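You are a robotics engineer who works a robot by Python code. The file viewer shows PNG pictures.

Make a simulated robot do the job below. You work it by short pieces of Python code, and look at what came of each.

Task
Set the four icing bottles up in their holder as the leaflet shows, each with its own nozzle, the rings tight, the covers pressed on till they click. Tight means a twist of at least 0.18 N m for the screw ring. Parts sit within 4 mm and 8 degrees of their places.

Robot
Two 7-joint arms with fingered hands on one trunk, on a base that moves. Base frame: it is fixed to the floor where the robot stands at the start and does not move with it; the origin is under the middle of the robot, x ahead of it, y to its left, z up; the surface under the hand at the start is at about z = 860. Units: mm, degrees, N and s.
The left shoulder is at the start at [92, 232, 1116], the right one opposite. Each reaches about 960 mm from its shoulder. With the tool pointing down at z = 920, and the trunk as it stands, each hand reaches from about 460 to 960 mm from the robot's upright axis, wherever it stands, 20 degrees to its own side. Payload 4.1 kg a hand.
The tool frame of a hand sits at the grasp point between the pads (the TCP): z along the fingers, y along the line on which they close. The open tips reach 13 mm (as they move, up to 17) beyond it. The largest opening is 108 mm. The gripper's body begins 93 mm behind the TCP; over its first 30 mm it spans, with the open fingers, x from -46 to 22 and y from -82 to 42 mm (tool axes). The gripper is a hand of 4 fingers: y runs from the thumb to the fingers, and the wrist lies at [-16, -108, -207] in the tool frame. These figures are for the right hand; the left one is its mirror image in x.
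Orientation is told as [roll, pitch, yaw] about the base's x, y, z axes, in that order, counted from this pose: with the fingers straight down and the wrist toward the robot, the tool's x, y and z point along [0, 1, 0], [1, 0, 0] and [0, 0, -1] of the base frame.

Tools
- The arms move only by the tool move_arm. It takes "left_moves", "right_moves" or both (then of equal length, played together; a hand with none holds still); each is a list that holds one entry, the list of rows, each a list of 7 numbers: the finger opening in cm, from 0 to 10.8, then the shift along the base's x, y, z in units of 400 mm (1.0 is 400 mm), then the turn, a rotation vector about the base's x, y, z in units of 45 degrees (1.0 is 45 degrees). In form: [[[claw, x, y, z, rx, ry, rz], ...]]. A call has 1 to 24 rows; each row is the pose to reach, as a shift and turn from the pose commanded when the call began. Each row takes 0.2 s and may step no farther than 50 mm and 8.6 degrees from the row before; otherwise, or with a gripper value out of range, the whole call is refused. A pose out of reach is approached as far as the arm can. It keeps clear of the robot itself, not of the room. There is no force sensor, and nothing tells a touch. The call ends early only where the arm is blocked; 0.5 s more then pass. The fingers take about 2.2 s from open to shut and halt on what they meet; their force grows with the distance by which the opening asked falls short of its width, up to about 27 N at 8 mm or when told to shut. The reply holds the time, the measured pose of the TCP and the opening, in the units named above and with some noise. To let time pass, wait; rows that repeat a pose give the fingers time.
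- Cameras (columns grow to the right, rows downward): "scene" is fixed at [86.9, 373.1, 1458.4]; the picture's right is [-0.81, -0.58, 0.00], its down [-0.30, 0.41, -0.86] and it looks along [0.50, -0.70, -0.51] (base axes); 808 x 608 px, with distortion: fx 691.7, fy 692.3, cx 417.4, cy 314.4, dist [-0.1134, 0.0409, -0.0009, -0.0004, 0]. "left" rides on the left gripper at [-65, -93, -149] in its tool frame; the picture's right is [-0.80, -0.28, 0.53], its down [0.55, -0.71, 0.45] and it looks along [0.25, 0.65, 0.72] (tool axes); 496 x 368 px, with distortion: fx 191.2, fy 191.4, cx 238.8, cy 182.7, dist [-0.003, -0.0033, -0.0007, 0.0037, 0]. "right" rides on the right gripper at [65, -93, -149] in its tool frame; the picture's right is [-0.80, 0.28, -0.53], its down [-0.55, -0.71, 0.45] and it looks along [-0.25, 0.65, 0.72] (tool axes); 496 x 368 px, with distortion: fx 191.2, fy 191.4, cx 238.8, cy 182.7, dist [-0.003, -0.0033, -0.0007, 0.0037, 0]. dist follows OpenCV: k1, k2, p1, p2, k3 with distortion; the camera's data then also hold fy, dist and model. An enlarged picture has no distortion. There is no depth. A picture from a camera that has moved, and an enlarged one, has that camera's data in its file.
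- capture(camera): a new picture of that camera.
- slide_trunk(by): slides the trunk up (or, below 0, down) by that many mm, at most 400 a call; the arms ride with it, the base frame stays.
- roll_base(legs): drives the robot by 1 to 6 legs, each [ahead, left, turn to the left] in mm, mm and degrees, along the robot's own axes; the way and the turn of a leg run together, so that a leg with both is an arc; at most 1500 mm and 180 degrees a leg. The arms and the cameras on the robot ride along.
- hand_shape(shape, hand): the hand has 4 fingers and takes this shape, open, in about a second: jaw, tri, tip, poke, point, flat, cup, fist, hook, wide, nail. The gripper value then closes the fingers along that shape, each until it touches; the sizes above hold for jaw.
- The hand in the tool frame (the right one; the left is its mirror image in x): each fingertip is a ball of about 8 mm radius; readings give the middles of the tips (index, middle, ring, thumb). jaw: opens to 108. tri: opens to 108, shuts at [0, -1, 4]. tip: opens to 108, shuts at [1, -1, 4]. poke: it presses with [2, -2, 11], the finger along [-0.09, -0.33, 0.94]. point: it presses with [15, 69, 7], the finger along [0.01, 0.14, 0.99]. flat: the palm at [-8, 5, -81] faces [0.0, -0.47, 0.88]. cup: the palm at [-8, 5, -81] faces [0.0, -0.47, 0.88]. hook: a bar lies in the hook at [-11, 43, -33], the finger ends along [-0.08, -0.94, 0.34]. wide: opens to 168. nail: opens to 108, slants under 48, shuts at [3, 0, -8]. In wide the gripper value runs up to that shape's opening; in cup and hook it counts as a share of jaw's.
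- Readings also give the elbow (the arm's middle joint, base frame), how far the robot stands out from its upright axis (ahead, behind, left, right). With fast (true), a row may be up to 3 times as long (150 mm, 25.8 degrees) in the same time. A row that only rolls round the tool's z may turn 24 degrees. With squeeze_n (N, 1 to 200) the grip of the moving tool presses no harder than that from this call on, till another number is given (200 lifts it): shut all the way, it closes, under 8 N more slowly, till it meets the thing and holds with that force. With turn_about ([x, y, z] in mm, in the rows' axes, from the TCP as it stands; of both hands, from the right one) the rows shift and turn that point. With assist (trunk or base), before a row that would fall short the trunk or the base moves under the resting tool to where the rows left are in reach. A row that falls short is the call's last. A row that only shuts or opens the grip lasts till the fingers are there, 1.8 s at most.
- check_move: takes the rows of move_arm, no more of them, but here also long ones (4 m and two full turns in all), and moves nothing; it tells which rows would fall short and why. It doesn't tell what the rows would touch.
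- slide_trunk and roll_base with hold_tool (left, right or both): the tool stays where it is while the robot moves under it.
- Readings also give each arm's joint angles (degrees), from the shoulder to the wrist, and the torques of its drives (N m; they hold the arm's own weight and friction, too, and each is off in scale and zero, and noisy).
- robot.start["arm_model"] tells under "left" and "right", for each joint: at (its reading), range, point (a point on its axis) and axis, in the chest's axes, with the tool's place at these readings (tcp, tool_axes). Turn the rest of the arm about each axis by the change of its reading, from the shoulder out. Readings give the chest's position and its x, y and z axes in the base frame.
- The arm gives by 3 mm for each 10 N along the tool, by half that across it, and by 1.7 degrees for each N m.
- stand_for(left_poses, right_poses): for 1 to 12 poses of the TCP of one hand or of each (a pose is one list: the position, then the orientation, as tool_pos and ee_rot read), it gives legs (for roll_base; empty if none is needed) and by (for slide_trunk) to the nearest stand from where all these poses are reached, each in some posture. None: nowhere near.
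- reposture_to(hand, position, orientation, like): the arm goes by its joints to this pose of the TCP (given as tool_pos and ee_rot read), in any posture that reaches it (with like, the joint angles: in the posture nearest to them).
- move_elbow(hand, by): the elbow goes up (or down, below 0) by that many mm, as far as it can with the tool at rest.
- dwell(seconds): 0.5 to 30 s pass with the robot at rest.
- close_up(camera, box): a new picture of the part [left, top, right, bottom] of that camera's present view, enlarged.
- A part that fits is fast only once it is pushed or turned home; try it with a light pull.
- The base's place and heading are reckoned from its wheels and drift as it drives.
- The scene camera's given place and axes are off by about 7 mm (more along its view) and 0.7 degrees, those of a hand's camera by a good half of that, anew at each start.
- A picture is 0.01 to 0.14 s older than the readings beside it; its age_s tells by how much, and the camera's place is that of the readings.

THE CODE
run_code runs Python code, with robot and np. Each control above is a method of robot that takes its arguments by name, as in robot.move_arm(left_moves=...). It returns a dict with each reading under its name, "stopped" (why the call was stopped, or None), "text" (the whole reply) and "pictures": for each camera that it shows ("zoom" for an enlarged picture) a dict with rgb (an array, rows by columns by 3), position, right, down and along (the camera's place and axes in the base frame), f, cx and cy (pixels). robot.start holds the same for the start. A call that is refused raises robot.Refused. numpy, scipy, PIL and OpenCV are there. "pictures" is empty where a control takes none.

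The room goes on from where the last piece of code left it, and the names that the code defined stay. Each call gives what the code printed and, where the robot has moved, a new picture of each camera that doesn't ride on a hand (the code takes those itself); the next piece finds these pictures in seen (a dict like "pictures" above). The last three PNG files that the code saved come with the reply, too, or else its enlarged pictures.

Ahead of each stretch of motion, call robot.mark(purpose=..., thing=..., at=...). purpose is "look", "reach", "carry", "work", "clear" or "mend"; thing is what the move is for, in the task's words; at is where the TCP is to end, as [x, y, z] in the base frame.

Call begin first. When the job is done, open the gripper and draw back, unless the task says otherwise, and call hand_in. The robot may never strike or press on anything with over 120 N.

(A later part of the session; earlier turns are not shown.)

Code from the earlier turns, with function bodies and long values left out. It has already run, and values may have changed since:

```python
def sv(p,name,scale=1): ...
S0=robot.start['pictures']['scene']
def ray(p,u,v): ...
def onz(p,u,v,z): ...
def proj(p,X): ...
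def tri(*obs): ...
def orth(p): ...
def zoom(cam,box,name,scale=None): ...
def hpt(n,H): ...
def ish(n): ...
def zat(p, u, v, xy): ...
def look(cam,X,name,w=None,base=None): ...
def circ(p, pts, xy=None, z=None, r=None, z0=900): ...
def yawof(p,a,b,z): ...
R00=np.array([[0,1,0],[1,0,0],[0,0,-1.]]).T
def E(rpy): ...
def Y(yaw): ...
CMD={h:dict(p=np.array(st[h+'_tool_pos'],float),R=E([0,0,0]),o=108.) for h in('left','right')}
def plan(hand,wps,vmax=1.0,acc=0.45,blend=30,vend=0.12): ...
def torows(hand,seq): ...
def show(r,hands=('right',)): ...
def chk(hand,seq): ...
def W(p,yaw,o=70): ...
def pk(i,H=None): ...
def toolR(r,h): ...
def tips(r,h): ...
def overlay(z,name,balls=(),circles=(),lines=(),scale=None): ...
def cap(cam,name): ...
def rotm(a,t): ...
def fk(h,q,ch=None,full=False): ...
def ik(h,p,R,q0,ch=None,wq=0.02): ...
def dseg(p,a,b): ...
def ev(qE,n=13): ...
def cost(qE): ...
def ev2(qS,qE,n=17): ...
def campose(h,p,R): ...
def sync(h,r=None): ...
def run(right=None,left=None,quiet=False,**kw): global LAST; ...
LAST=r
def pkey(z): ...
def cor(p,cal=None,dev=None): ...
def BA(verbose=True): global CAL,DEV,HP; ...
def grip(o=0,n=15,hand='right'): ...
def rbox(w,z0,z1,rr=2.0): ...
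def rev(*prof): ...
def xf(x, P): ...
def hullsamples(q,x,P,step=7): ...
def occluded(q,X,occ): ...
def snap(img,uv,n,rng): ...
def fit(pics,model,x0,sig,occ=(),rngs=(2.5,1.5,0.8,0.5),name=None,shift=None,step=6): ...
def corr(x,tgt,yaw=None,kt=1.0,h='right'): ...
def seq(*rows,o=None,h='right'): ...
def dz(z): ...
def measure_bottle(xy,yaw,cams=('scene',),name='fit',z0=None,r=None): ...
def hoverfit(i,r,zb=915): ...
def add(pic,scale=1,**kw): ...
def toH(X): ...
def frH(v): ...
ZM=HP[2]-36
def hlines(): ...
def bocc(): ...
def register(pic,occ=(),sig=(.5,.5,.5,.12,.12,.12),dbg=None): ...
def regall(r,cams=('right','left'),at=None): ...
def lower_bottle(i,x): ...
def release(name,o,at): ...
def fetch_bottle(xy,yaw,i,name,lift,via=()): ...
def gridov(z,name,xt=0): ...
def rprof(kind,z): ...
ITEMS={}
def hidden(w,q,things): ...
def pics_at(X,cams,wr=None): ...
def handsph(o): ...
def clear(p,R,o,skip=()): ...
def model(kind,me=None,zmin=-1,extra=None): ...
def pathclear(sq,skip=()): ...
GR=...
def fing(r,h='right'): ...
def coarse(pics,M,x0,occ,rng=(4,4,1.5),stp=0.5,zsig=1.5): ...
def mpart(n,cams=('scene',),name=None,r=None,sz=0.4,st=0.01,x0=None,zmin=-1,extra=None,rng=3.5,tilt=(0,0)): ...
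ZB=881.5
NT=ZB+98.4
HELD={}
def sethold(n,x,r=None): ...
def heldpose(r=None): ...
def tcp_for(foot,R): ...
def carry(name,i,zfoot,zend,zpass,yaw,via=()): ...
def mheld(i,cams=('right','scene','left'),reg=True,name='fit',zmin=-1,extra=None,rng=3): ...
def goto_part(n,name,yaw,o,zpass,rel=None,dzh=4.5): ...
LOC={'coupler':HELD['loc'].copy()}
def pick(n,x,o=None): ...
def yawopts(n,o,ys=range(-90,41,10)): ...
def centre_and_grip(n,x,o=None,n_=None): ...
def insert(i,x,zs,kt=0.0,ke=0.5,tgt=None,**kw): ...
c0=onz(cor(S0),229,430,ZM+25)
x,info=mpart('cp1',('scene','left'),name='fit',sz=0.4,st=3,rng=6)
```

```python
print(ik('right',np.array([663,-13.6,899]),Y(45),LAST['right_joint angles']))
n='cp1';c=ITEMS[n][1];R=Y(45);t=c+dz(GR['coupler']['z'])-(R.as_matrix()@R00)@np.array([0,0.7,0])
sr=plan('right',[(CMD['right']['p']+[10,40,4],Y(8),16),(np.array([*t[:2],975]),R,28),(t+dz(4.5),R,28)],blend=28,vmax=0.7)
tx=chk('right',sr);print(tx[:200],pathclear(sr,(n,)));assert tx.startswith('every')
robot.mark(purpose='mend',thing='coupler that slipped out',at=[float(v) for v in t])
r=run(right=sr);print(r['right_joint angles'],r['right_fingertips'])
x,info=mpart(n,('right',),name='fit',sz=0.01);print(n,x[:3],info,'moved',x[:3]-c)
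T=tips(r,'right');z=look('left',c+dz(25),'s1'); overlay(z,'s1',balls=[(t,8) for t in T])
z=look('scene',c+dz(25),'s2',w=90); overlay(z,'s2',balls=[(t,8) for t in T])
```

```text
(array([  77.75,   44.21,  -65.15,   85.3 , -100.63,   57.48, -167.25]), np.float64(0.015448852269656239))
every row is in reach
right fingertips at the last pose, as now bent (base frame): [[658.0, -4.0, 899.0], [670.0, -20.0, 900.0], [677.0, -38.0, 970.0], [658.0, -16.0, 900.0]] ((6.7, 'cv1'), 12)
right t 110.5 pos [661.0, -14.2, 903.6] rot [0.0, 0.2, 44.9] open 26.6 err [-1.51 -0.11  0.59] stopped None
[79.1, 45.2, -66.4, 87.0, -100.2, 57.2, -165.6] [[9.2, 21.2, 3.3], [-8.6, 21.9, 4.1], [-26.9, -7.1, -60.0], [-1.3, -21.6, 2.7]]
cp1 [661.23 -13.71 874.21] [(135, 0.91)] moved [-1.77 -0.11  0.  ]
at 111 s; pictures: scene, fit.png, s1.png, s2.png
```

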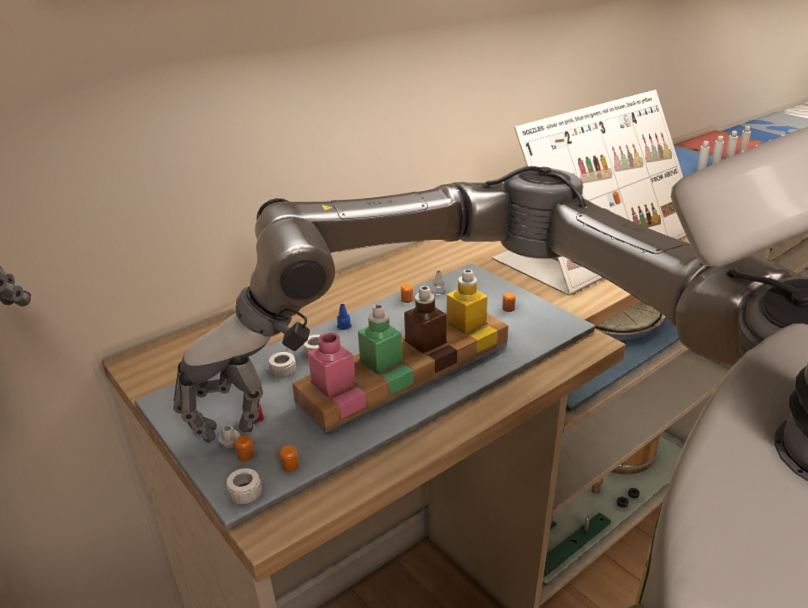

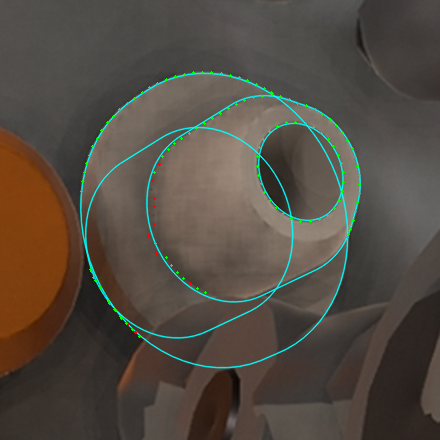

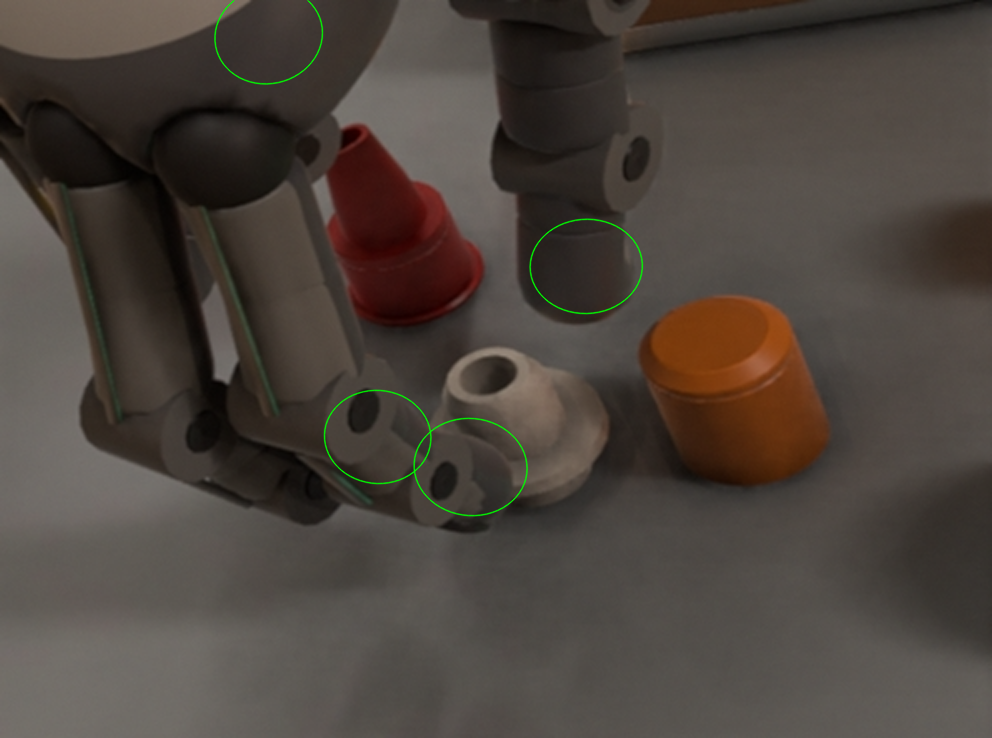

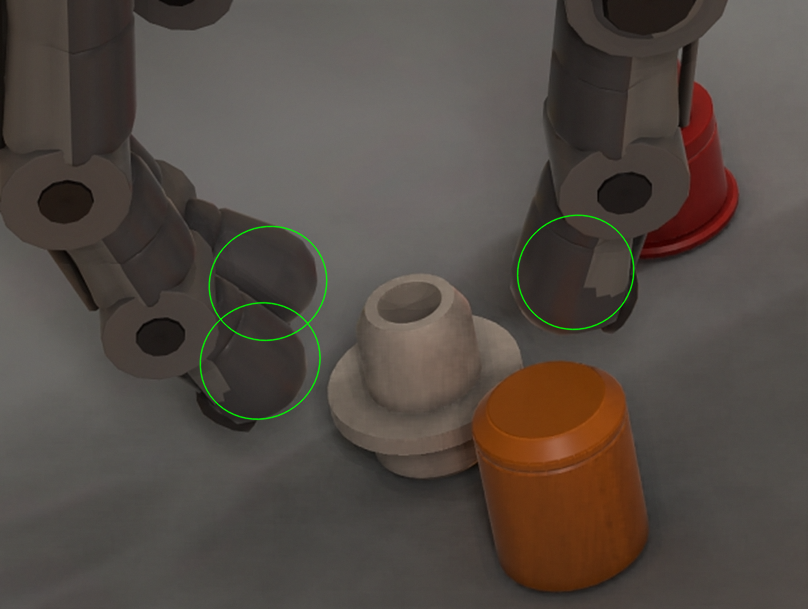

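```python
def centre_and_grip(n,x,o=None,n_=None,tol=1.3):
    kind=ITEMS[n][0];g=GR[kind];r=LAST;Rt=toolR(r,'right');c=CMD['right'];o=o or c['o']
    tgt=np.array([x[0],x[1],ZM+g['z']])-Rt@np.array([*g['off'],0]);e=np.array(r['right_tool_pos'])-c['p'];d=tgt-e*[.55,.55,.3]-c['p']-dz(0.3)
    r=run(right=[(c['p']+d*[1,1,.6],c['R'],o),(c['p']+d,c['R'],o)]);lo=tgt-np.array(r['right_tool_pos']);print('left over',lo)
    c=CMD['right']
    if abs(lo[2])>tol*0.8 or np.linalg.norm(lo[:2])>tol*1.3:
        r=run(right=[(c['p']+lo,c['R'],o)]);print('left over',tgt-np.array(r['right_tool_pos']))
    r=grip(0,n_ or g['n']);print(r['right_fingertips']);return r
r=pick('cp1',x,o=28)
T=tips(r,'right');z=look('scene',c+dz(25),'s2',w=90); overlay(z,'s2',balls=[(t,8) for t in T])
look('right',c+dz(15),'s1');
```

```text
right t 111.3 pos [660.8, -13.9, 896.3] rot [-0.1, 0.1, 44.9] open 26.6 err [-0.77  0.25 -1.74] stopped None
left over [-0.06 -0.31  2.21]
right t 112.0 pos [661.4, -14.3, 900.5] rot [-0.1, 0.1, 44.9] open 26.6 err [-0.1   0.16  0.25] stopped None
left over [-0.66  0.09 -1.99]
right t 113.3 pos [661.7, -14.4, 900.8] rot [-0.1, 0.1, 44.9] open 7.8 err [0.2  0.06 0.55] stopped None
[[9.6, 10.6, 3.6], [-8.9, 12.4, 4.1], [-26.7, -7.6, -61.5], [0.0, -13.1, 3.0]]
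at 113 s; pictures: scene, s2.png, s1.png
```

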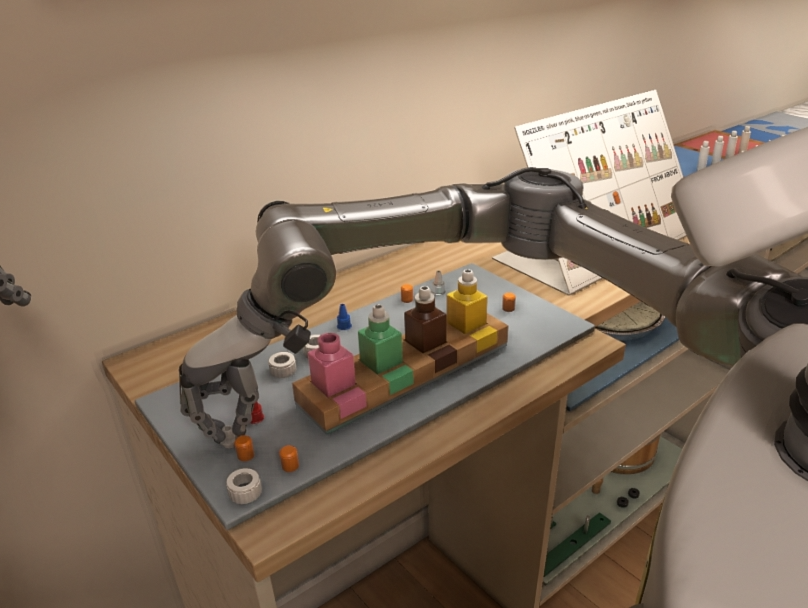

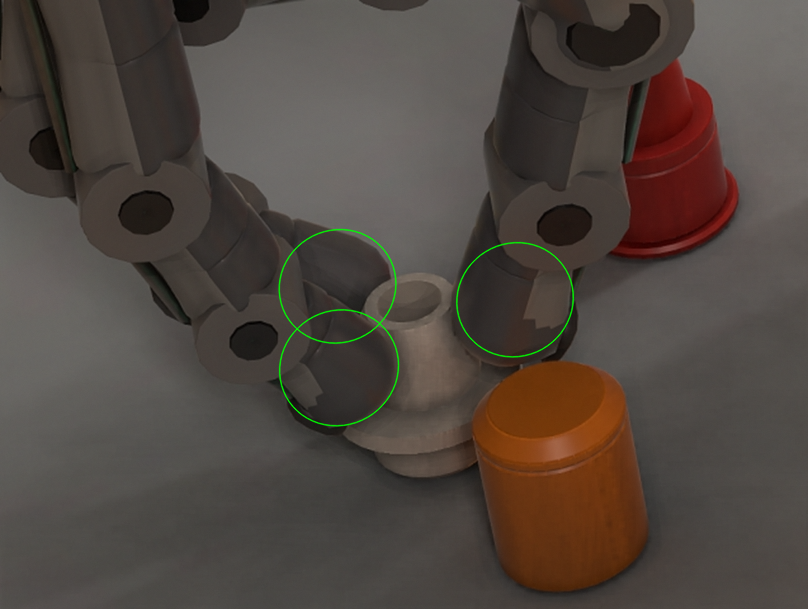

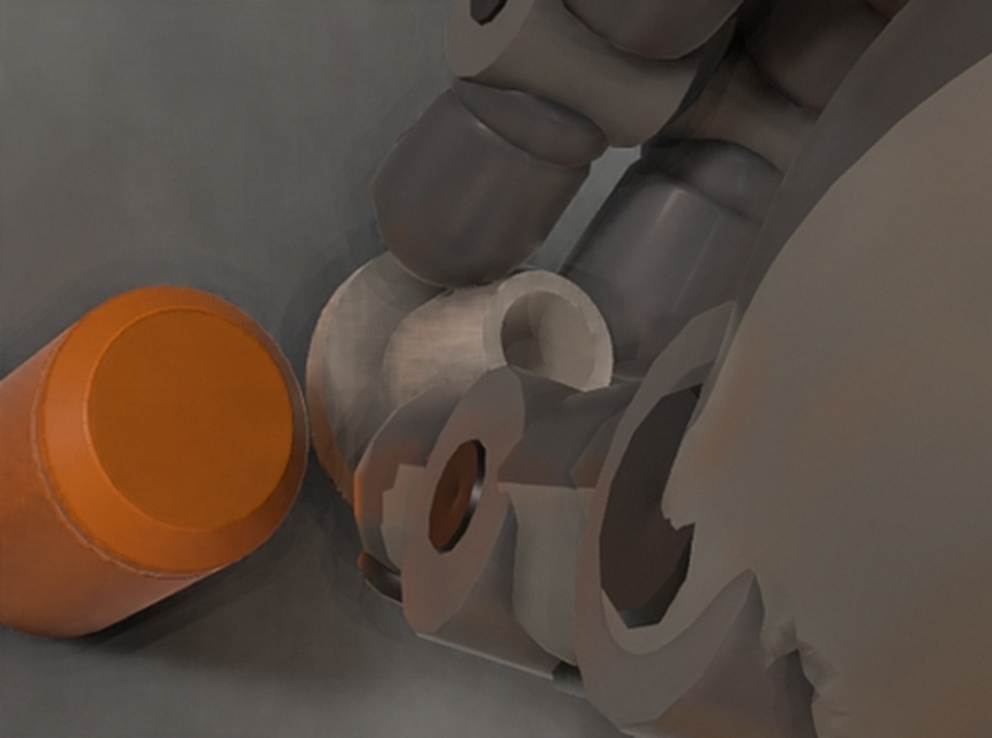

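```python
c_=CMD['right'];p=c_['p'].copy()
r=run(right=[(p,c_['R'],20),(np.array([p[0]-0.3,p[1],898.1]),c_['R'],20)])
if 896.8<r['right_tool_pos'][2]<899.5:
    r=grip(0,12);print(r['right_fingertips'])
    T=tips(r,'right');z=look('scene',c+dz(25),'s2',w=90); overlay(z,'s2',balls=[(t,8) for t in T])
```

```text
right t 115.0 pos [661.4, -14.2, 898.0] rot [-0.1, 0.2, 44.9] open 18.7 err [ 0.2   0.26 -0.1 ] stopped None
right t 116.1 pos [661.3, -14.1, 898.2] rot [-0.1, 0.1, 44.9] open 5.8 err [0.1  0.36 0.1 ] stopped None
[[10.6, 10.2, 4.0], [-10.0, 12.7, 4.9], [-27.2, -7.0, -62.0], [0.1, -11.6, 3.0]]
at 116 s; pictures: scene, s2.png
```

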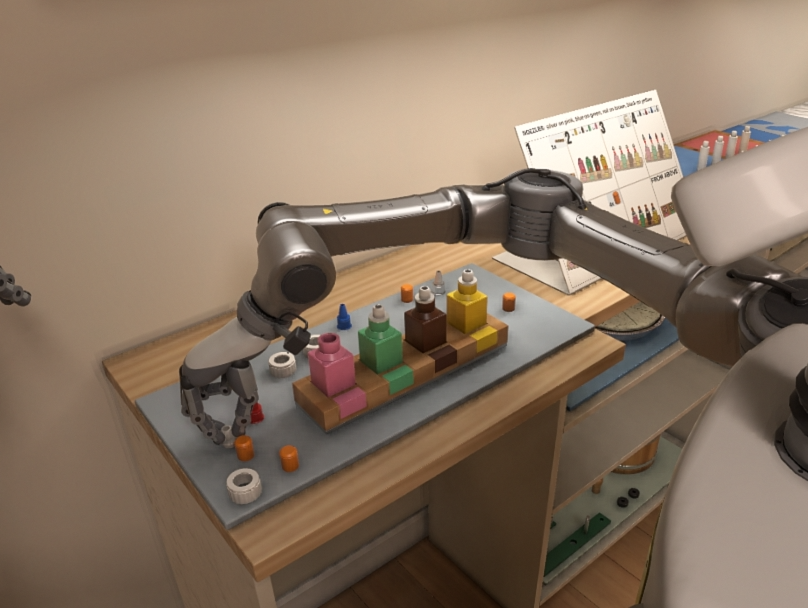

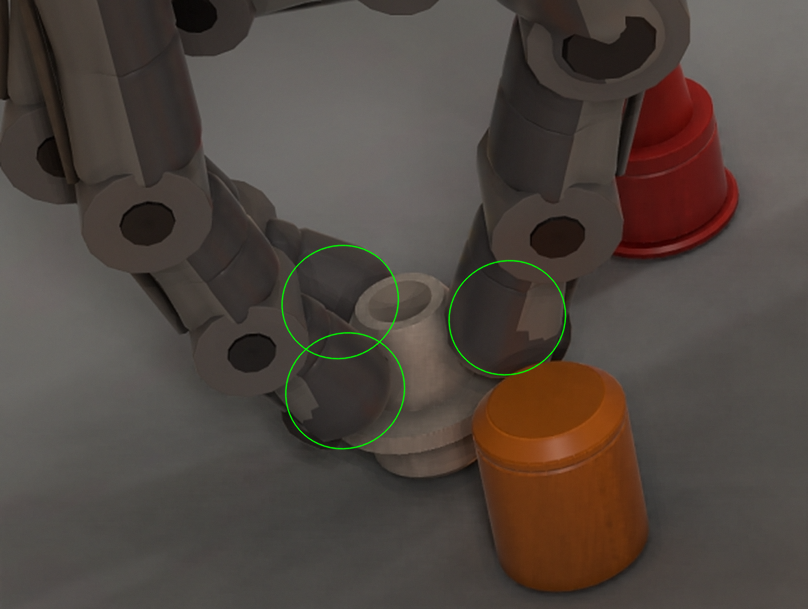

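```python
HELD.update(n='cp1',loc=np.array([0.0,1.2,24.2]),ax=np.array([0,0,-1.]))
robot.mark(purpose='carry',thing='coupler',at=[606.5,-150.5,995])
c_=CMD['right'];r=run(right=seq(*[(c_['p']+dz(z),c_['R']) for z in(3,8,15)]));print(r['right_fingertips'])
assert r['right_opening']>3
r=carry('coupler',0,NT+3.5,NT-9.2,NT+16,-5)
x=mheld(0)
```

```text
right t 117.2 pos [660.2, -15.3, 912.9] rot [-0.1, 0.2, 44.9] open 5.1 err [-1.   -0.84 -0.2 ] stopped None
[[10.2, 10.3, 3.9], [-10.0, 12.7, 4.9], [-28.4, -5.5, -69.6], [0.1, -11.6, 3.0]]
clear ((15.9, 'b0'), 10)
right t 120.1 pos [605.2, -151.1, 1008.2] rot [0.0, 0.1, -5.0] open 5.1 err [-0.3 -1.1  0.6] stopped None
[92.2, 63.4, -68.2, 108.5, -108.5, 83.5, -108.6] 5.1
[('right', (array([-0.16,  0.83, -0.31, -0.13,  0.01, -0.06]), 167, 0.92)), ('left', (array([ 0.57, -0.48,  0.22,  0.06,  0.05,  0.  ]), 371, 0.53))]
held [ 606.22 -150.65  983.48    2.61    1.56] [(64, 0.52), (74, 0.81), (71, 0.55)] vs predicted [-0.13  0.55 -0.52] offset [-0.48 -0.55]
at 120 s; pictures: scene, fit.png
```

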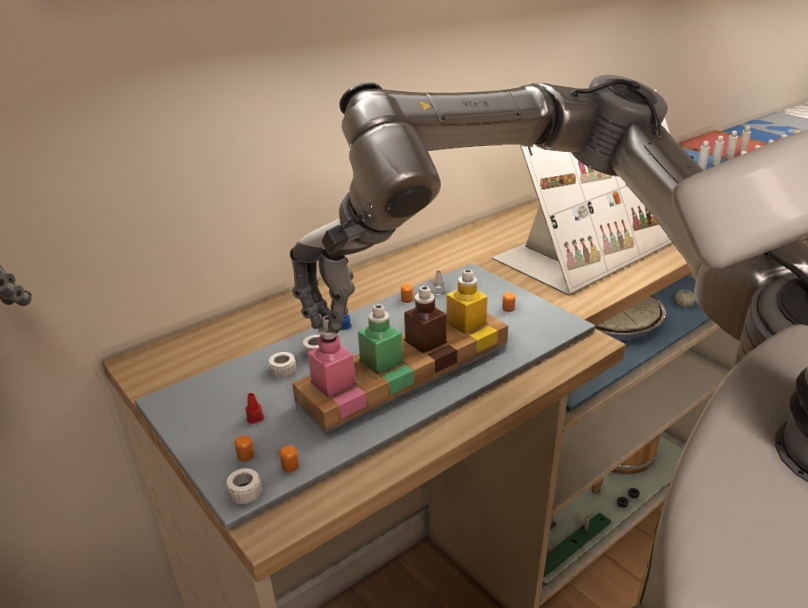

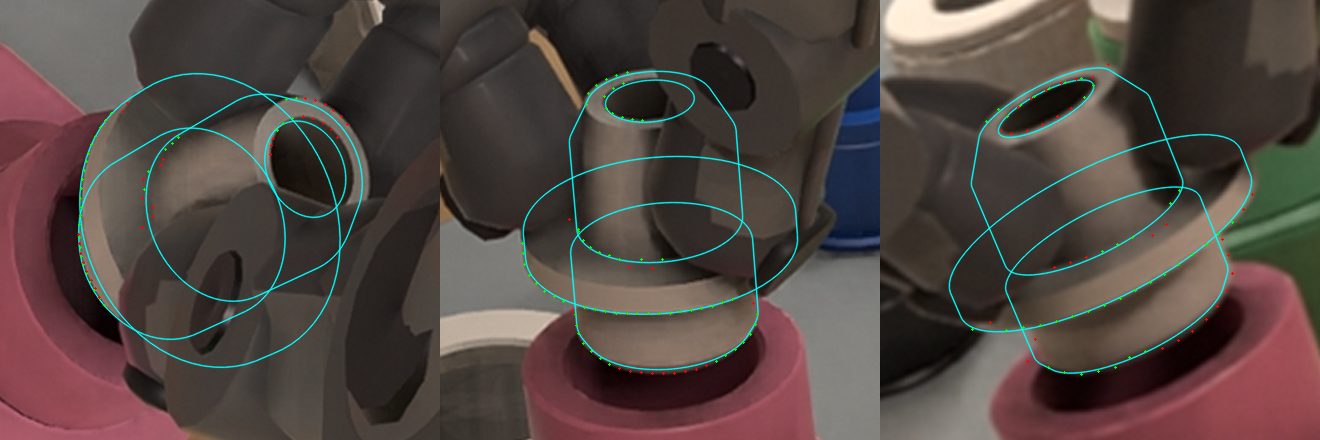

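```python
r=insert(0,x,[982.5,981,979,976,973,970.7,969.2],kt=0.9,ke=0.7)
x=mheld(0,zmin=9)
sav=dict(ITEMS)
for i in range(4): ITEMS['tmp%d'%i]=('nozzle',np.array([*pk(i),983.]))
for n,o in(('red',34),('black',34),('silver',34),('blue',34),('ring1',54),('ring2',54),('ring3',54),('ring4',54)): print(n,[(y,c_,w) for y,c_,w in yawopts(n,o,range(-75,46,15))])
ITEMS.clear();ITEMS.update(sav)
```

```text
right t 122.0 pos [604.6, -149.9, 996.0] rot [-2.2, -1.8, -5.0] open 5.6 err [-0.38 -0.37  2.75] stopped None
err change [-0.07  0.74  2.15] torques [18.47, 1.86, 7.89, -2.46, 0.76, -0.17, 0.26]
[('right', (array([-0.09,  0.24, -0.09,  0.03,  0.06, -0.02]), 152, 0.95)), ('left', (array([ 0.68, -0.5 ,  0.15,  0.06,  0.04, -0.  ]), 371, 0.47))]
held [ 607.46 -150.03  971.17   -0.18   -0.63] [(54, 0.94), (49, 0.98), (48, 0.54)] vs predicted [ 1.1   0.44 -0.15] offset [0.76 0.07]
red [(-75, 16.6, 'holder'), (-60, 19.1, 'holder'), (-45, 21.2, 'cv1'), (-30, 25.3, 'cv1'), (-15, 28.3, 'holder'), (0, 26.8, 'tmp0'), (15, 16.9, 'tmp0'), (30, 8.0, 'tmp0'), (45, 7.9, 'tmp0')]
black [(-75, 8.6, 'tmp2'), (-60, 5.3, 'tmp2'), (-45, 6.3, 'tmp3'), (-30, -3.9, 'tmp3'), (-15, -8.5, 'tmp3'), (0, -2.0, 'tmp3'), (15, 1.2, 'tmp3'), (30, 3.4, 'tmp3'), (45, 11.8, 'tmp3')]
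silver [(-75, 23.6, 'cv3'), (-60, 19.2, 'ring4'), (-45, 14.6, 'ring4'), (-30, 12.9, 'ring4'), (-15, 14.5, 'ring4'), (0, 19.0, 'ring4'), (15, 14.1, 'cv3'), (30, 7.1, 'cv3'), (45, 3.1, 'cv3')]
blue [(-75, 23.5, 'ring3'), (-60, 26.7, 'ring3'), (-45, 20.8, 'tmp1'), (-30, 21.0, 'tmp1'), (-15, 19.2, 'tmp2'), (0, 22.4, 'tmp2'), (15, 34.1, 'tmp1'), (30, 28.1, 'tmp2'), (45, 31.2, 'ring3')]
ring1 [(-75, 2.5, 'cv2'), (-60, -1.0, 'cv1'), (-45, -0.0, 'cv1'), (-30, -1.8, 'cv1'), (-15, 3.4, 'cv1'), (0, 13.6, 'cv1'), (15, 25.2, 'cv1'), (30, 24.8, 'cv2'), (45, 14.7, 'cv2')]
ring2 [(-75, -7.5, 'ring3'), (-60, 0.9, 'ring3'), (-45, 12.0, 'ring3'), (-30, 14.9, 'tmp0'), (-15, 9.0, 'tmp0'), (0, 15.1, 'tmp0'), (15, 3.6, 'tmp0'), (30, -6.2, 'tmp0'), (45, 8.8, 'ring3')]
ring3 [(-75, 4.0, 'ring2'), (-60, 12.7, 'ring2'), (-45, 8.8, 'tmp0'), (-30, 13.9, 'tmp0'), (-15, 9.6, 'tmp1'), (0, -1.0, 'tmp0'), (15, 15.8, 'tmp0'), (30, -2.0, 'tmp1'), (45, 0.5, 'ring2')]
ring4 [(-75, -0.8, 'tmp3'), (-60, -2.2, 'tmp3'), (-45, -4.5, 'holder'), (-30, -3.6, 'holder'), (-15, -1.8, 'tmp3'), (0, 8.1, 'silver'), (15, 18.9, 'silver'), (30, 17.7, 'cv4'), (45, 10.0, 'black')]
at 122 s; pictures: scene, fit.png
```

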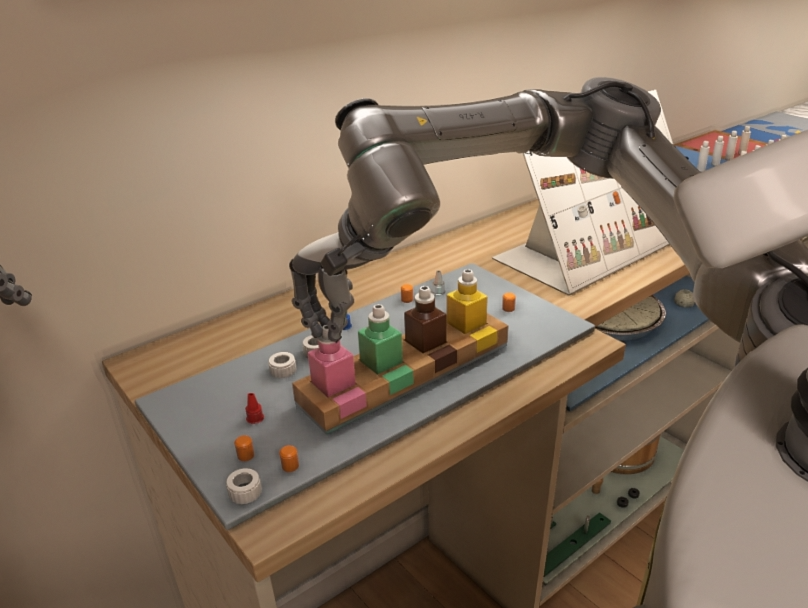

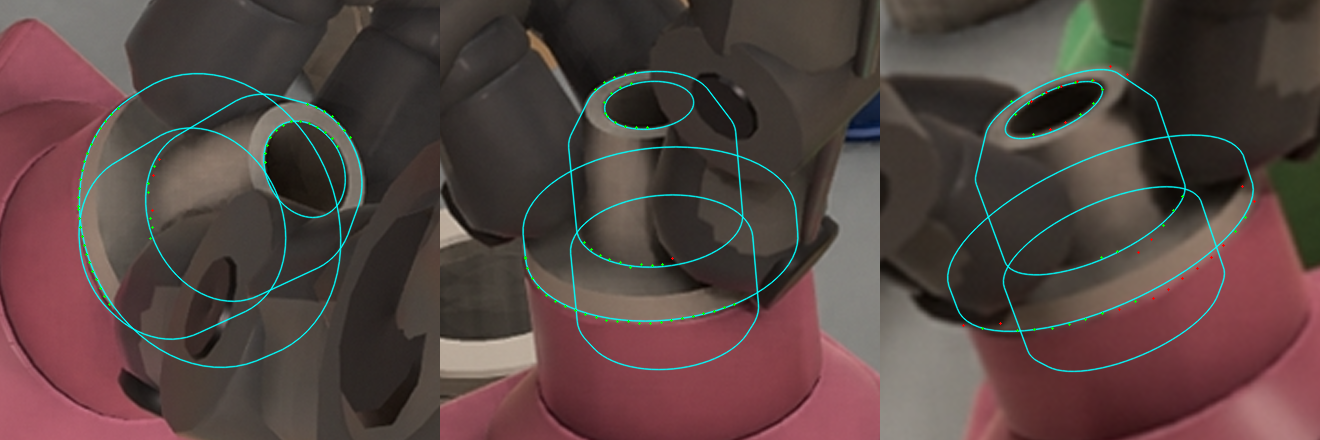

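```python
ITEMS['cp1']=('coupler',np.array([607.3,-150.0,971.0]))
GR['nozzle'].update(z=16.0,off=(0,0.7),n=13)
release('coupler',30,[605,-150,1020])
x=goto_part('red','red nozzle',-10,34,1026)
CP={0:'cp1',1:'cp2',2:'cp4',3:'cp3'}
print(regall(LAST,('left',)))
for i in range(4):
    xc,info=mpart(CP[i],('scene','left'),sz=0.4,zmin=9,rng=2);print(i,xc[:3],info,xc[:2]-pk(i))
```

```text
clear ((32.1, 'holder'), 5) (29.1, 'holder')
right t 125.7 pos [673.4, -68.7, 894.2] rot [-0.2, 0.2, -9.9] open 35.3 err [-1.51 -0.82 -0.51] stopped None
[87.7, 44.3, -75.2, 93.2, -120.8, 80.3, -100.0]
red [675.84 -67.64 874.21] [(163, 0.88)] moved [ 0.24  0.36 -0.  ]
[('left', (array([ 0.42, -0.46, -0.01,  0.04,  0.05, -0.02]), 331, 0.47))]
0 [ 607.43 -150.77  970.87] [(129, 0.89), (49, 0.2)] [0.34 0.08]
1 [ 586.31 -226.49  970.71] [(124, 0.83), (19, 0.21)] [ 0.87 -0.7 ]
2 [ 564.56 -300.74  970.98] [(119, 0.88), (0, 0)] [ 0.79 -0.01]
3 [ 541.73 -376.05  971.01] [(112, 0.83), (0, 0)] [-0.39 -0.39]
at 126 s; pictures: scene, fit.png
```

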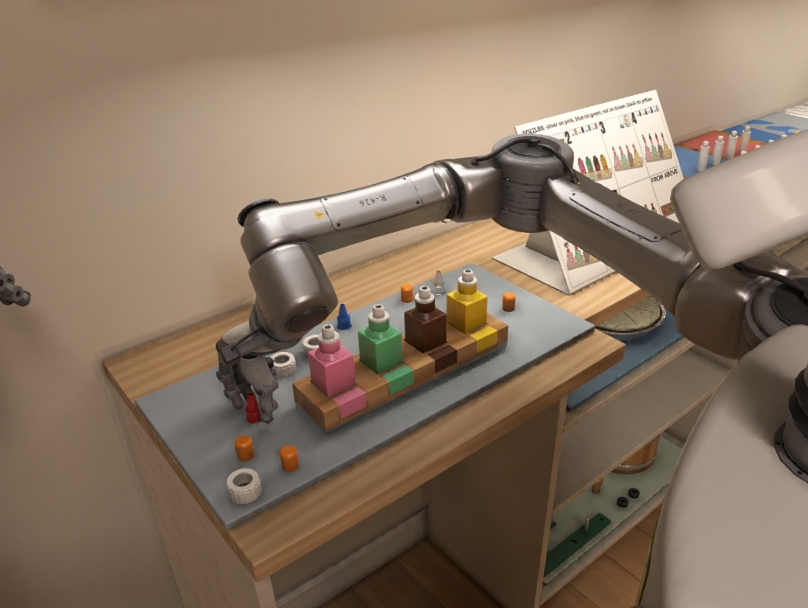

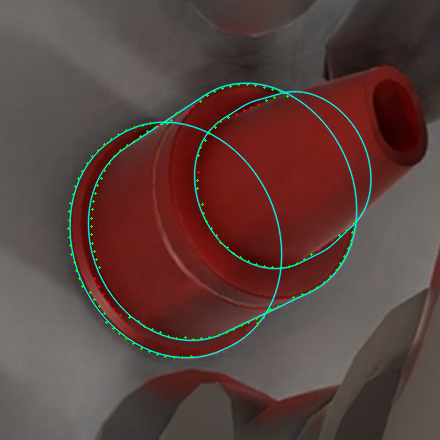

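```python
for i,xy in enumerate([(607.3,-150.5),(586.2,-226.3),(564.4,-300.6),(541.7,-376.1)]):
    ITEMS[CP[i]]=('coupler',np.array([*xy,971.0]));ITEMS['b%d'%i]=('neck',np.array([*xy,ZB]))
FT=983.0;ST=996.5
def centre_and_grip(n,x,o=None,n_=None,tz=1.9,txy=2.5):
    kind=ITEMS[n][0];g=GR[kind];r=LAST;Rt=toolR(r,'right');c=CMD['right'];o=o or c['o']
    tgt=np.array([x[0],x[1],ZM+g['z']])-Rt@np.array([*g['off'],0]);e=np.array(r['right_tool_pos'])-c['p'];d=tgt-e*[.4,.4,.2]-c['p']-dz(0.1)
    r=run(right=[(c['p']+d*[1,1,.6],c['R'],o),(c['p']+d,c['R'],o)]);lo=tgt-np.array(r['right_tool_pos']);print('left over',lo)
    c=CMD['right']
    if abs(lo[2])>tz or np.linalg.norm(lo[:2])>txy:
        r=run(right=[(c['p']+lo*0.3,c['R'],o)]);print('left over',tgt-np.array(r['right_tool_pos']))
    r=grip(0,n_ or g['n']);print(r['right_fingertips']);return r
r=pick('red',x,o=31)
assert r['right_opening']>9
r=carry('red nozzle',2,ST+3.5,FT,ST+14,-12)
x=mheld(2)
```

```text
right t 126.5 pos [674.3, -68.2, 889.8] rot [-0.1, 0.2, -9.9] open 32.8 err [-1.46 -1.01 -0.42] stopped None
left over [0.85 0.68 0.41]
right t 127.8 pos [674.9, -67.3, 889.6] rot [-0.1, 0.2, -9.9] open 14.7 err [-0.86 -0.11 -0.62] stopped None
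[[9.4, 15.2, 4.8], [-8.5, 12.8, 3.4], [-26.5, -7.3, -61.6], [-0.5, -14.3, 3.1]]
clear ((12.0, 'cp4'), 10)
right t 131.4 pos [564.2, -301.3, 1016.1] rot [-0.1, 0.1, -12.0] open 13.6 err [ 0.48 -0.85  0.71] stopped None
[85.8, 86.1, -65.7, 115.6, -103.8, 78.7, -116.3] 13.6
[('right', (array([-0.1 ,  0.49, -0.26, -0.03,  0.13, -0.09]), 273, 0.79)), ('left', (array([ 0.41, -0.73,  0.34,  0.19, -0.04, -0.04]), 371, 0.49))]
held [ 564.31 -301.91  999.4    -0.7     2.54] [(90, 0.91), (74, 0.54), (43, 0.63)] vs predicted [-0.54 -0.44 -1.31] offset [-0.09 -1.31]
at 131 s; pictures: scene, fit.png
```

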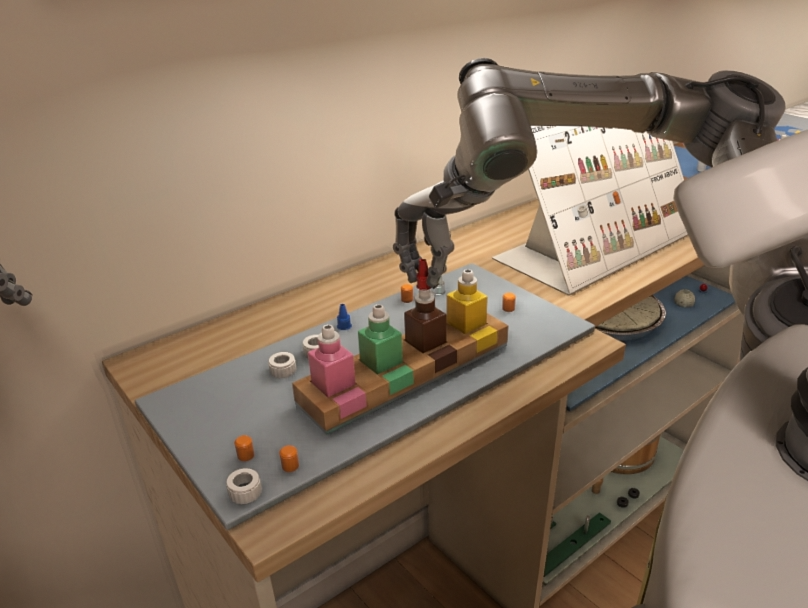

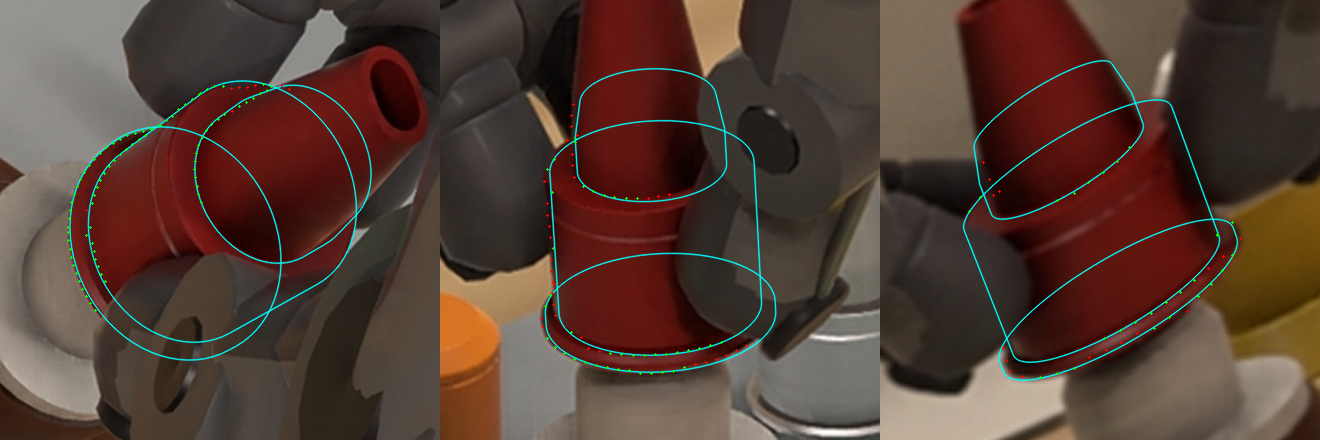

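```python
r=insert(2,x,[998.5,997,995,992,988,985,FT,FT-1.8],kt=0.8,ke=0.6)
x=mheld(2)
```

```text
right t 133.5 pos [563.7, -299.8, 1000.0] rot [1.2, -1.6, -11.9] open 14.1 err [0.37 0.31 2.83] stopped None
err change [-0.12  1.16  2.12] torques [15.22, 3.45, 9.23, -4.11, 0.26, -0.17, 0.22]
[('right', (array([-0.03,  0.53,  0.85,  0.02,  0.25,  0.11]), 260, 0.8)), ('left', (array([ 0.43, -0.66,  0.27,  0.19, -0.05, -0.05]), 371, 0.48))]
held [ 564.93 -299.82  983.14    1.25    0.36] [(88, 0.82), (69, 0.7), (56, 0.43)] vs predicted [ 0.55  0.32 -0.17] offset [0.53 0.78]
at 134 s; pictures: scene, fit.png
```

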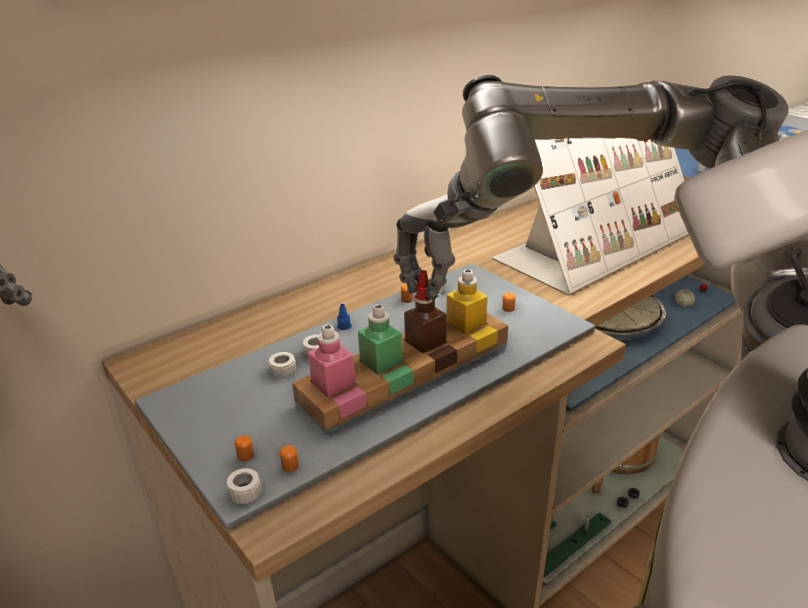

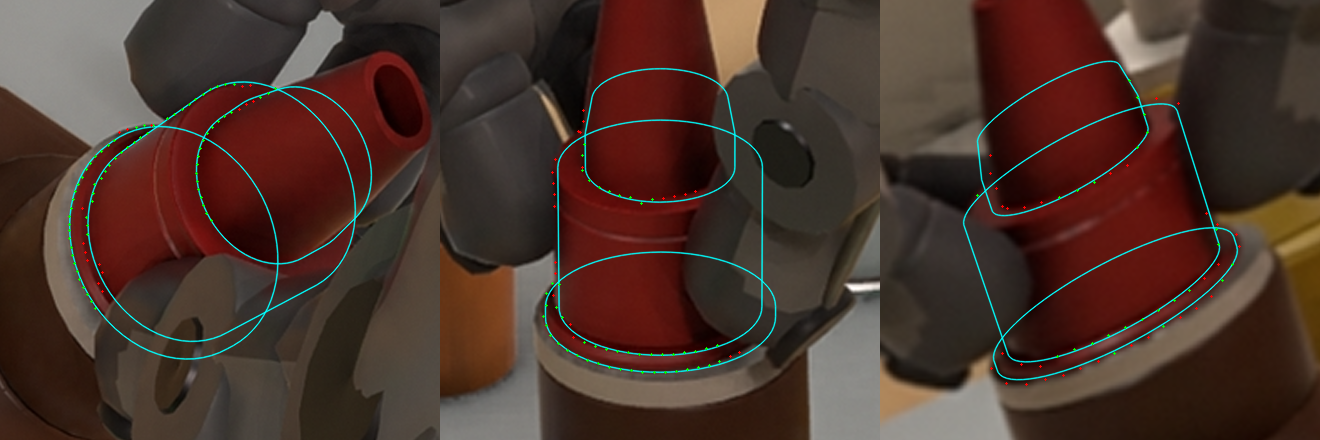

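```python
ITEMS['red']=('nozzle',np.array([564.8,-300.1,FT]))
print(yawopts('black',32,range(-90,21,6)))
```

```text
[(-90, 12.5, 'ring4'), (-84, 13.8, 'red'), (-78, 9.6, 'red'), (-72, 6.6, 'red'), (-66, 5.1, 'red'), (-60, 5.1, 'red'), (-54, 6.7, 'red'), (-48, 9.7, 'red'), (-42, 10.8, 'cp3'), (-36, 9.2, 'cp3'), (-30, 6.3, 'red'), (-24, -0.6, 'red'), (-18, -5.0, 'red'), (-12, -4.7, 'red'), (-6, 0.3, 'red'), (0, 8.8, 'red'), (6, 14.2, 'holder'), (12, 15.7, 'holder'), (18, 17.5, 'holder')]
at 134 s; pictures: none, as the robot has not moved
```

```python
print(ik('right',np.array([632,-381,890]),Y(10),LAST['right_joint angles']))
release('red nozzle',34,[564,-300,1045])
def goto_part(n,name,yaw,o,zpass,dzh=4.5,vmax=1.0,drop=6):
    kind,c=ITEMS[n];g=GR[kind];cm=CMD['right'];R=Y(yaw);t=c+dz(g['z'])-(R.as_matrix()@R00)@np.array([*g['off'],0])
    sr=plan('right',[(np.array([*cm['p'][:2],zpass]),cm['R'],cm['o']),(np.array([*t[:2],zpass-drop]),R,o),(t+dz(dzh),R,o)],blend=22,vmax=vmax)
    tx=chk('right',sr);assert tx.startswith('every'),tx
    cl=pathclear(sr[1:],(n,));cl2=clear(t,R,o,(n,));print('clear',cl,cl2);assert cl[0][0]>0 and cl2[0]>0.5
    robot.mark(purpose='reach',thing=name,at=[float(v) for v in t])
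    r=run(right=sr);print(r['right_joint angles'])
    x,info=mpart(n,('right',),name='fit',sz=0.01);print(n,x[:3],info,'moved',x[:3]-c);return x
x=goto_part('black','black nozzle',10,34,1052)
look('scene',[590,-350,970],'s1',w=200);
```

```text
(array([  65.66,   85.78,  -68.6 ,   96.14,  -95.4 ,   46.66, -159.65]), np.float64(0.016686109792436468))
clear ((14.8, 'holder'), 8) (14.1, 'holder')
right t 137.7 pos [628.9, -383.2, 894.3] rot [-0.2, 0.3, 10.0] open 36.0 err [-2.63 -1.59 -0.41] stopped None
[66.4, 86.8, -68.8, 97.4, -95.4, 47.2, -159.0]
black [ 631.32 -381.42  874.21] [(163, 0.85)] moved [-0.9   0.06 -0.  ]
at 138 s; pictures: scene, fit.png, s1.png
```

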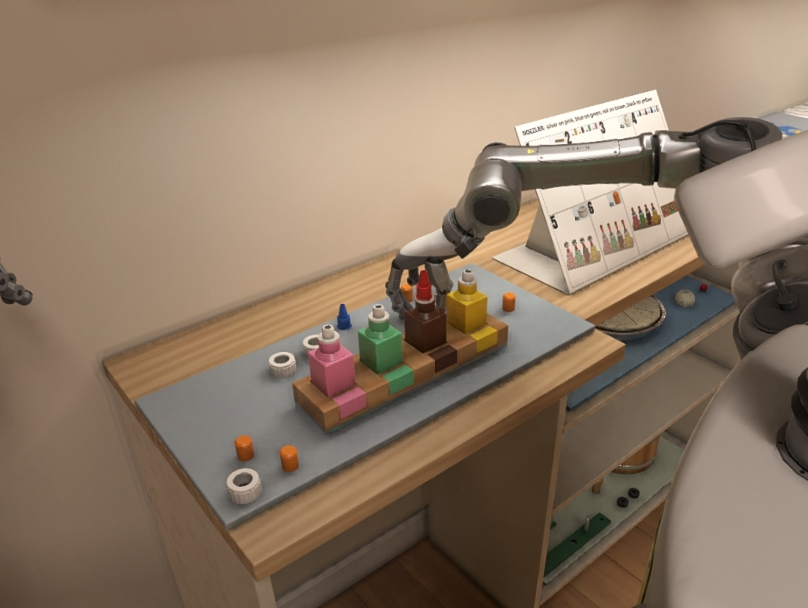

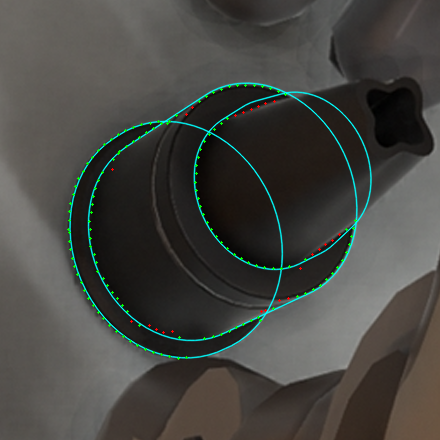

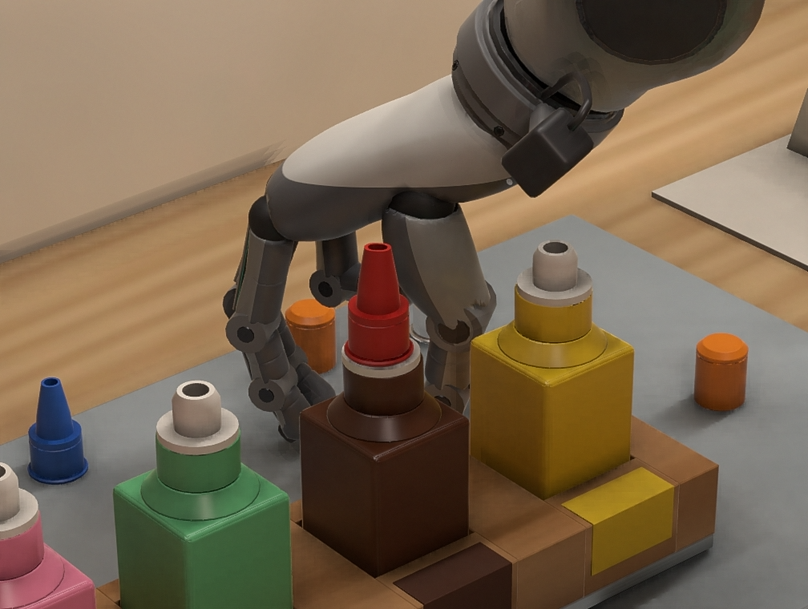

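```python
def centre_and_grip(n,x,o=None,n_=None,tz=1.9,txy=2.5):
    kind=ITEMS[n][0];g=GR[kind];r=LAST;Rt=toolR(r,'right');c=CMD['right'];o=o or c['o']
    tgt=np.array([x[0],x[1],ZM+g['z']])-Rt@np.array([*g['off'],0]);e=np.array(r['right_tool_pos'])-c['p'];d=tgt-e*[.6,.6,.3]-c['p']
    r=run(right=[(c['p']+d*[1,1,.6],c['R'],o),(c['p']+d,c['R'],o)]);lo=tgt-np.array(r['right_tool_pos']);print('left over',lo)
    c=CMD['right']
    if abs(lo[2])>tz or np.linalg.norm(lo[:2])>txy:
        r=run(right=[(c['p']+lo*0.45,c['R'],o)]);print('left over',tgt-np.array(r['right_tool_pos']))
    r=grip(0,n_ or g['n']);print(r['right_fingertips']);return r
LOC['nozzle']=np.array([0,0.3,16.])
r=pick('black',x,o=31)
assert r['right_opening']>9
r=carry('black nozzle',3,ST+4,FT,ST+16,-8)
x=mheld(3)
```

```text
right t 138.6 pos [632.2, -380.6, 890.7] rot [-0.2, 0.3, 10.0] open 28.9 err [-0.01 -0.01  0.36] stopped None
left over [-1.57 -0.94 -0.48]
right t 140.1 pos [632.2, -380.7, 890.7] rot [-0.2, 0.3, 10.0] open 12.3 err [-0.01 -0.11  0.36] stopped None
[[10.5, 14.1, 4.0], [-10.1, 14.5, 3.3], [-27.1, -7.8, -64.3], [-0.2, -14.0, 2.9]]
clear ((12.9, 'cp3'), 7)
right t 142.4 pos [542.5, -374.9, 1017.5] rot [0.2, 0.1, -8.0] open 12.3 err [1.1  1.16 0.51] stopped None
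[78.0, 98.6, -62.9, 114.6, -97.4, 68.4, -132.1] 12.3
[('right', (array([-0.09,  0.2 ,  0.08,  0.11,  0.12, -0.1 ]), 215, 0.72)), ('left', (array([ 0.44, -0.68,  0.27,  0.17, -0.04, -0.08]), 371, 0.51))]
held [ 543.83 -375.73 1001.16    1.6     0.93] [(77, 0.87), (65, 0.58), (45, 0.58)] vs predicted [ 1.06 -0.84  0.15] offset [2.13 0.37]
at 142 s; pictures: scene, fit.png
```

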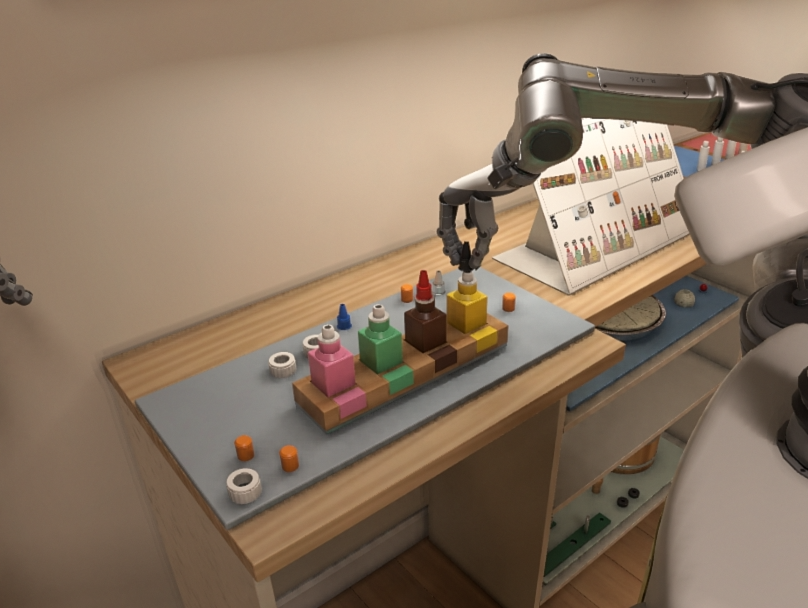

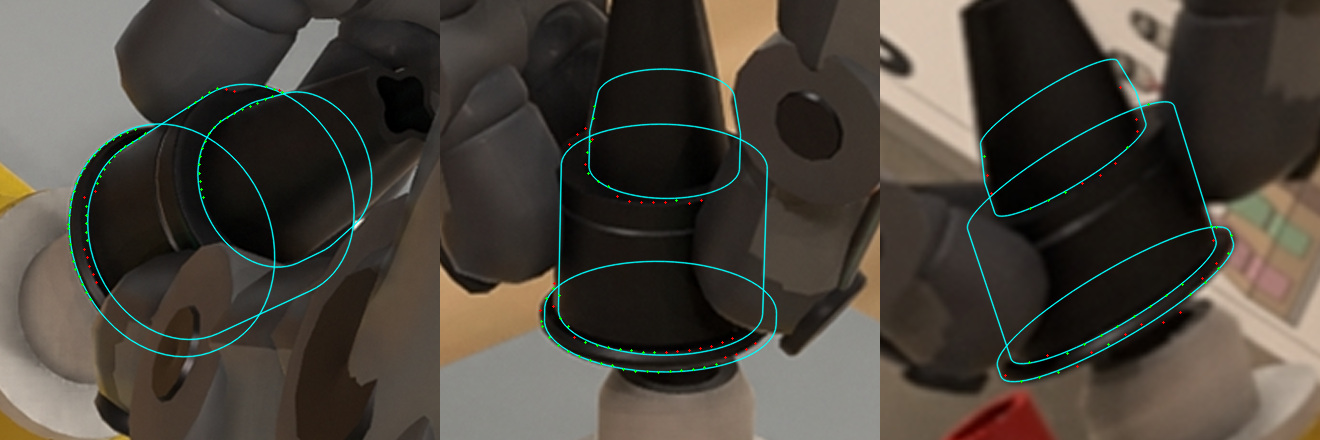

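```python
r=insert(3,x,[999.5,997.5,995,992,988,985,FT,FT-1.5],kt=0.7,ke=0.7)
x=mheld(3,name='fit2')
assert abs(x[2]-FT)<1.2 and r['right_tool_pos'][2]<1001.5
ITEMS['black']=('nozzle',np.array([*x[:2],FT]))
release('black nozzle',34,[542,-376,1045])
x=goto_part('silver','silver nozzle',-15,34,1050)
```

```text
right t 144.5 pos [540.0, -375.2, 999.3] rot [-0.9, -0.8, -8.0] open 12.0 err [0.34 0.41 2.  ] stopped None
err change [-0.75 -0.75  1.49] torques [11.76, 3.96, 9.15, -3.76, 0.59, -0.35, 0.24]
[('right', (array([-0.16,  0.26,  0.04,  0.02,  0.15,  0.02]), 202, 0.79)), ('left', (array([ 0.47, -0.67,  0.2 ,  0.2 , -0.06, -0.05]), 371, 0.49))]
held [ 542.39 -375.96  983.28    0.66    0.07] [(77, 0.92), (61, 0.79), (45, 0.67)] vs predicted [0.84 0.41 0.28] offset [0.69 0.14]
clear ((16.4, 'ring4'), 9) (14.1, 'ring4')
right t 148.6 pos [666.0, -484.6, 893.7] rot [0.1, 0.3, -14.8] open 34.6 err [ 1.19 -0.14 -1.01] stopped None
[68.7, 86.6, -71.8, 86.5, -102.7, 52.0, -141.6]
silver [ 664.78 -483.87  874.21] [(141, 0.7)] moved [-0.71  0.77 -0.  ]
at 149 s; pictures: scene, fit2.png, fit.png
```

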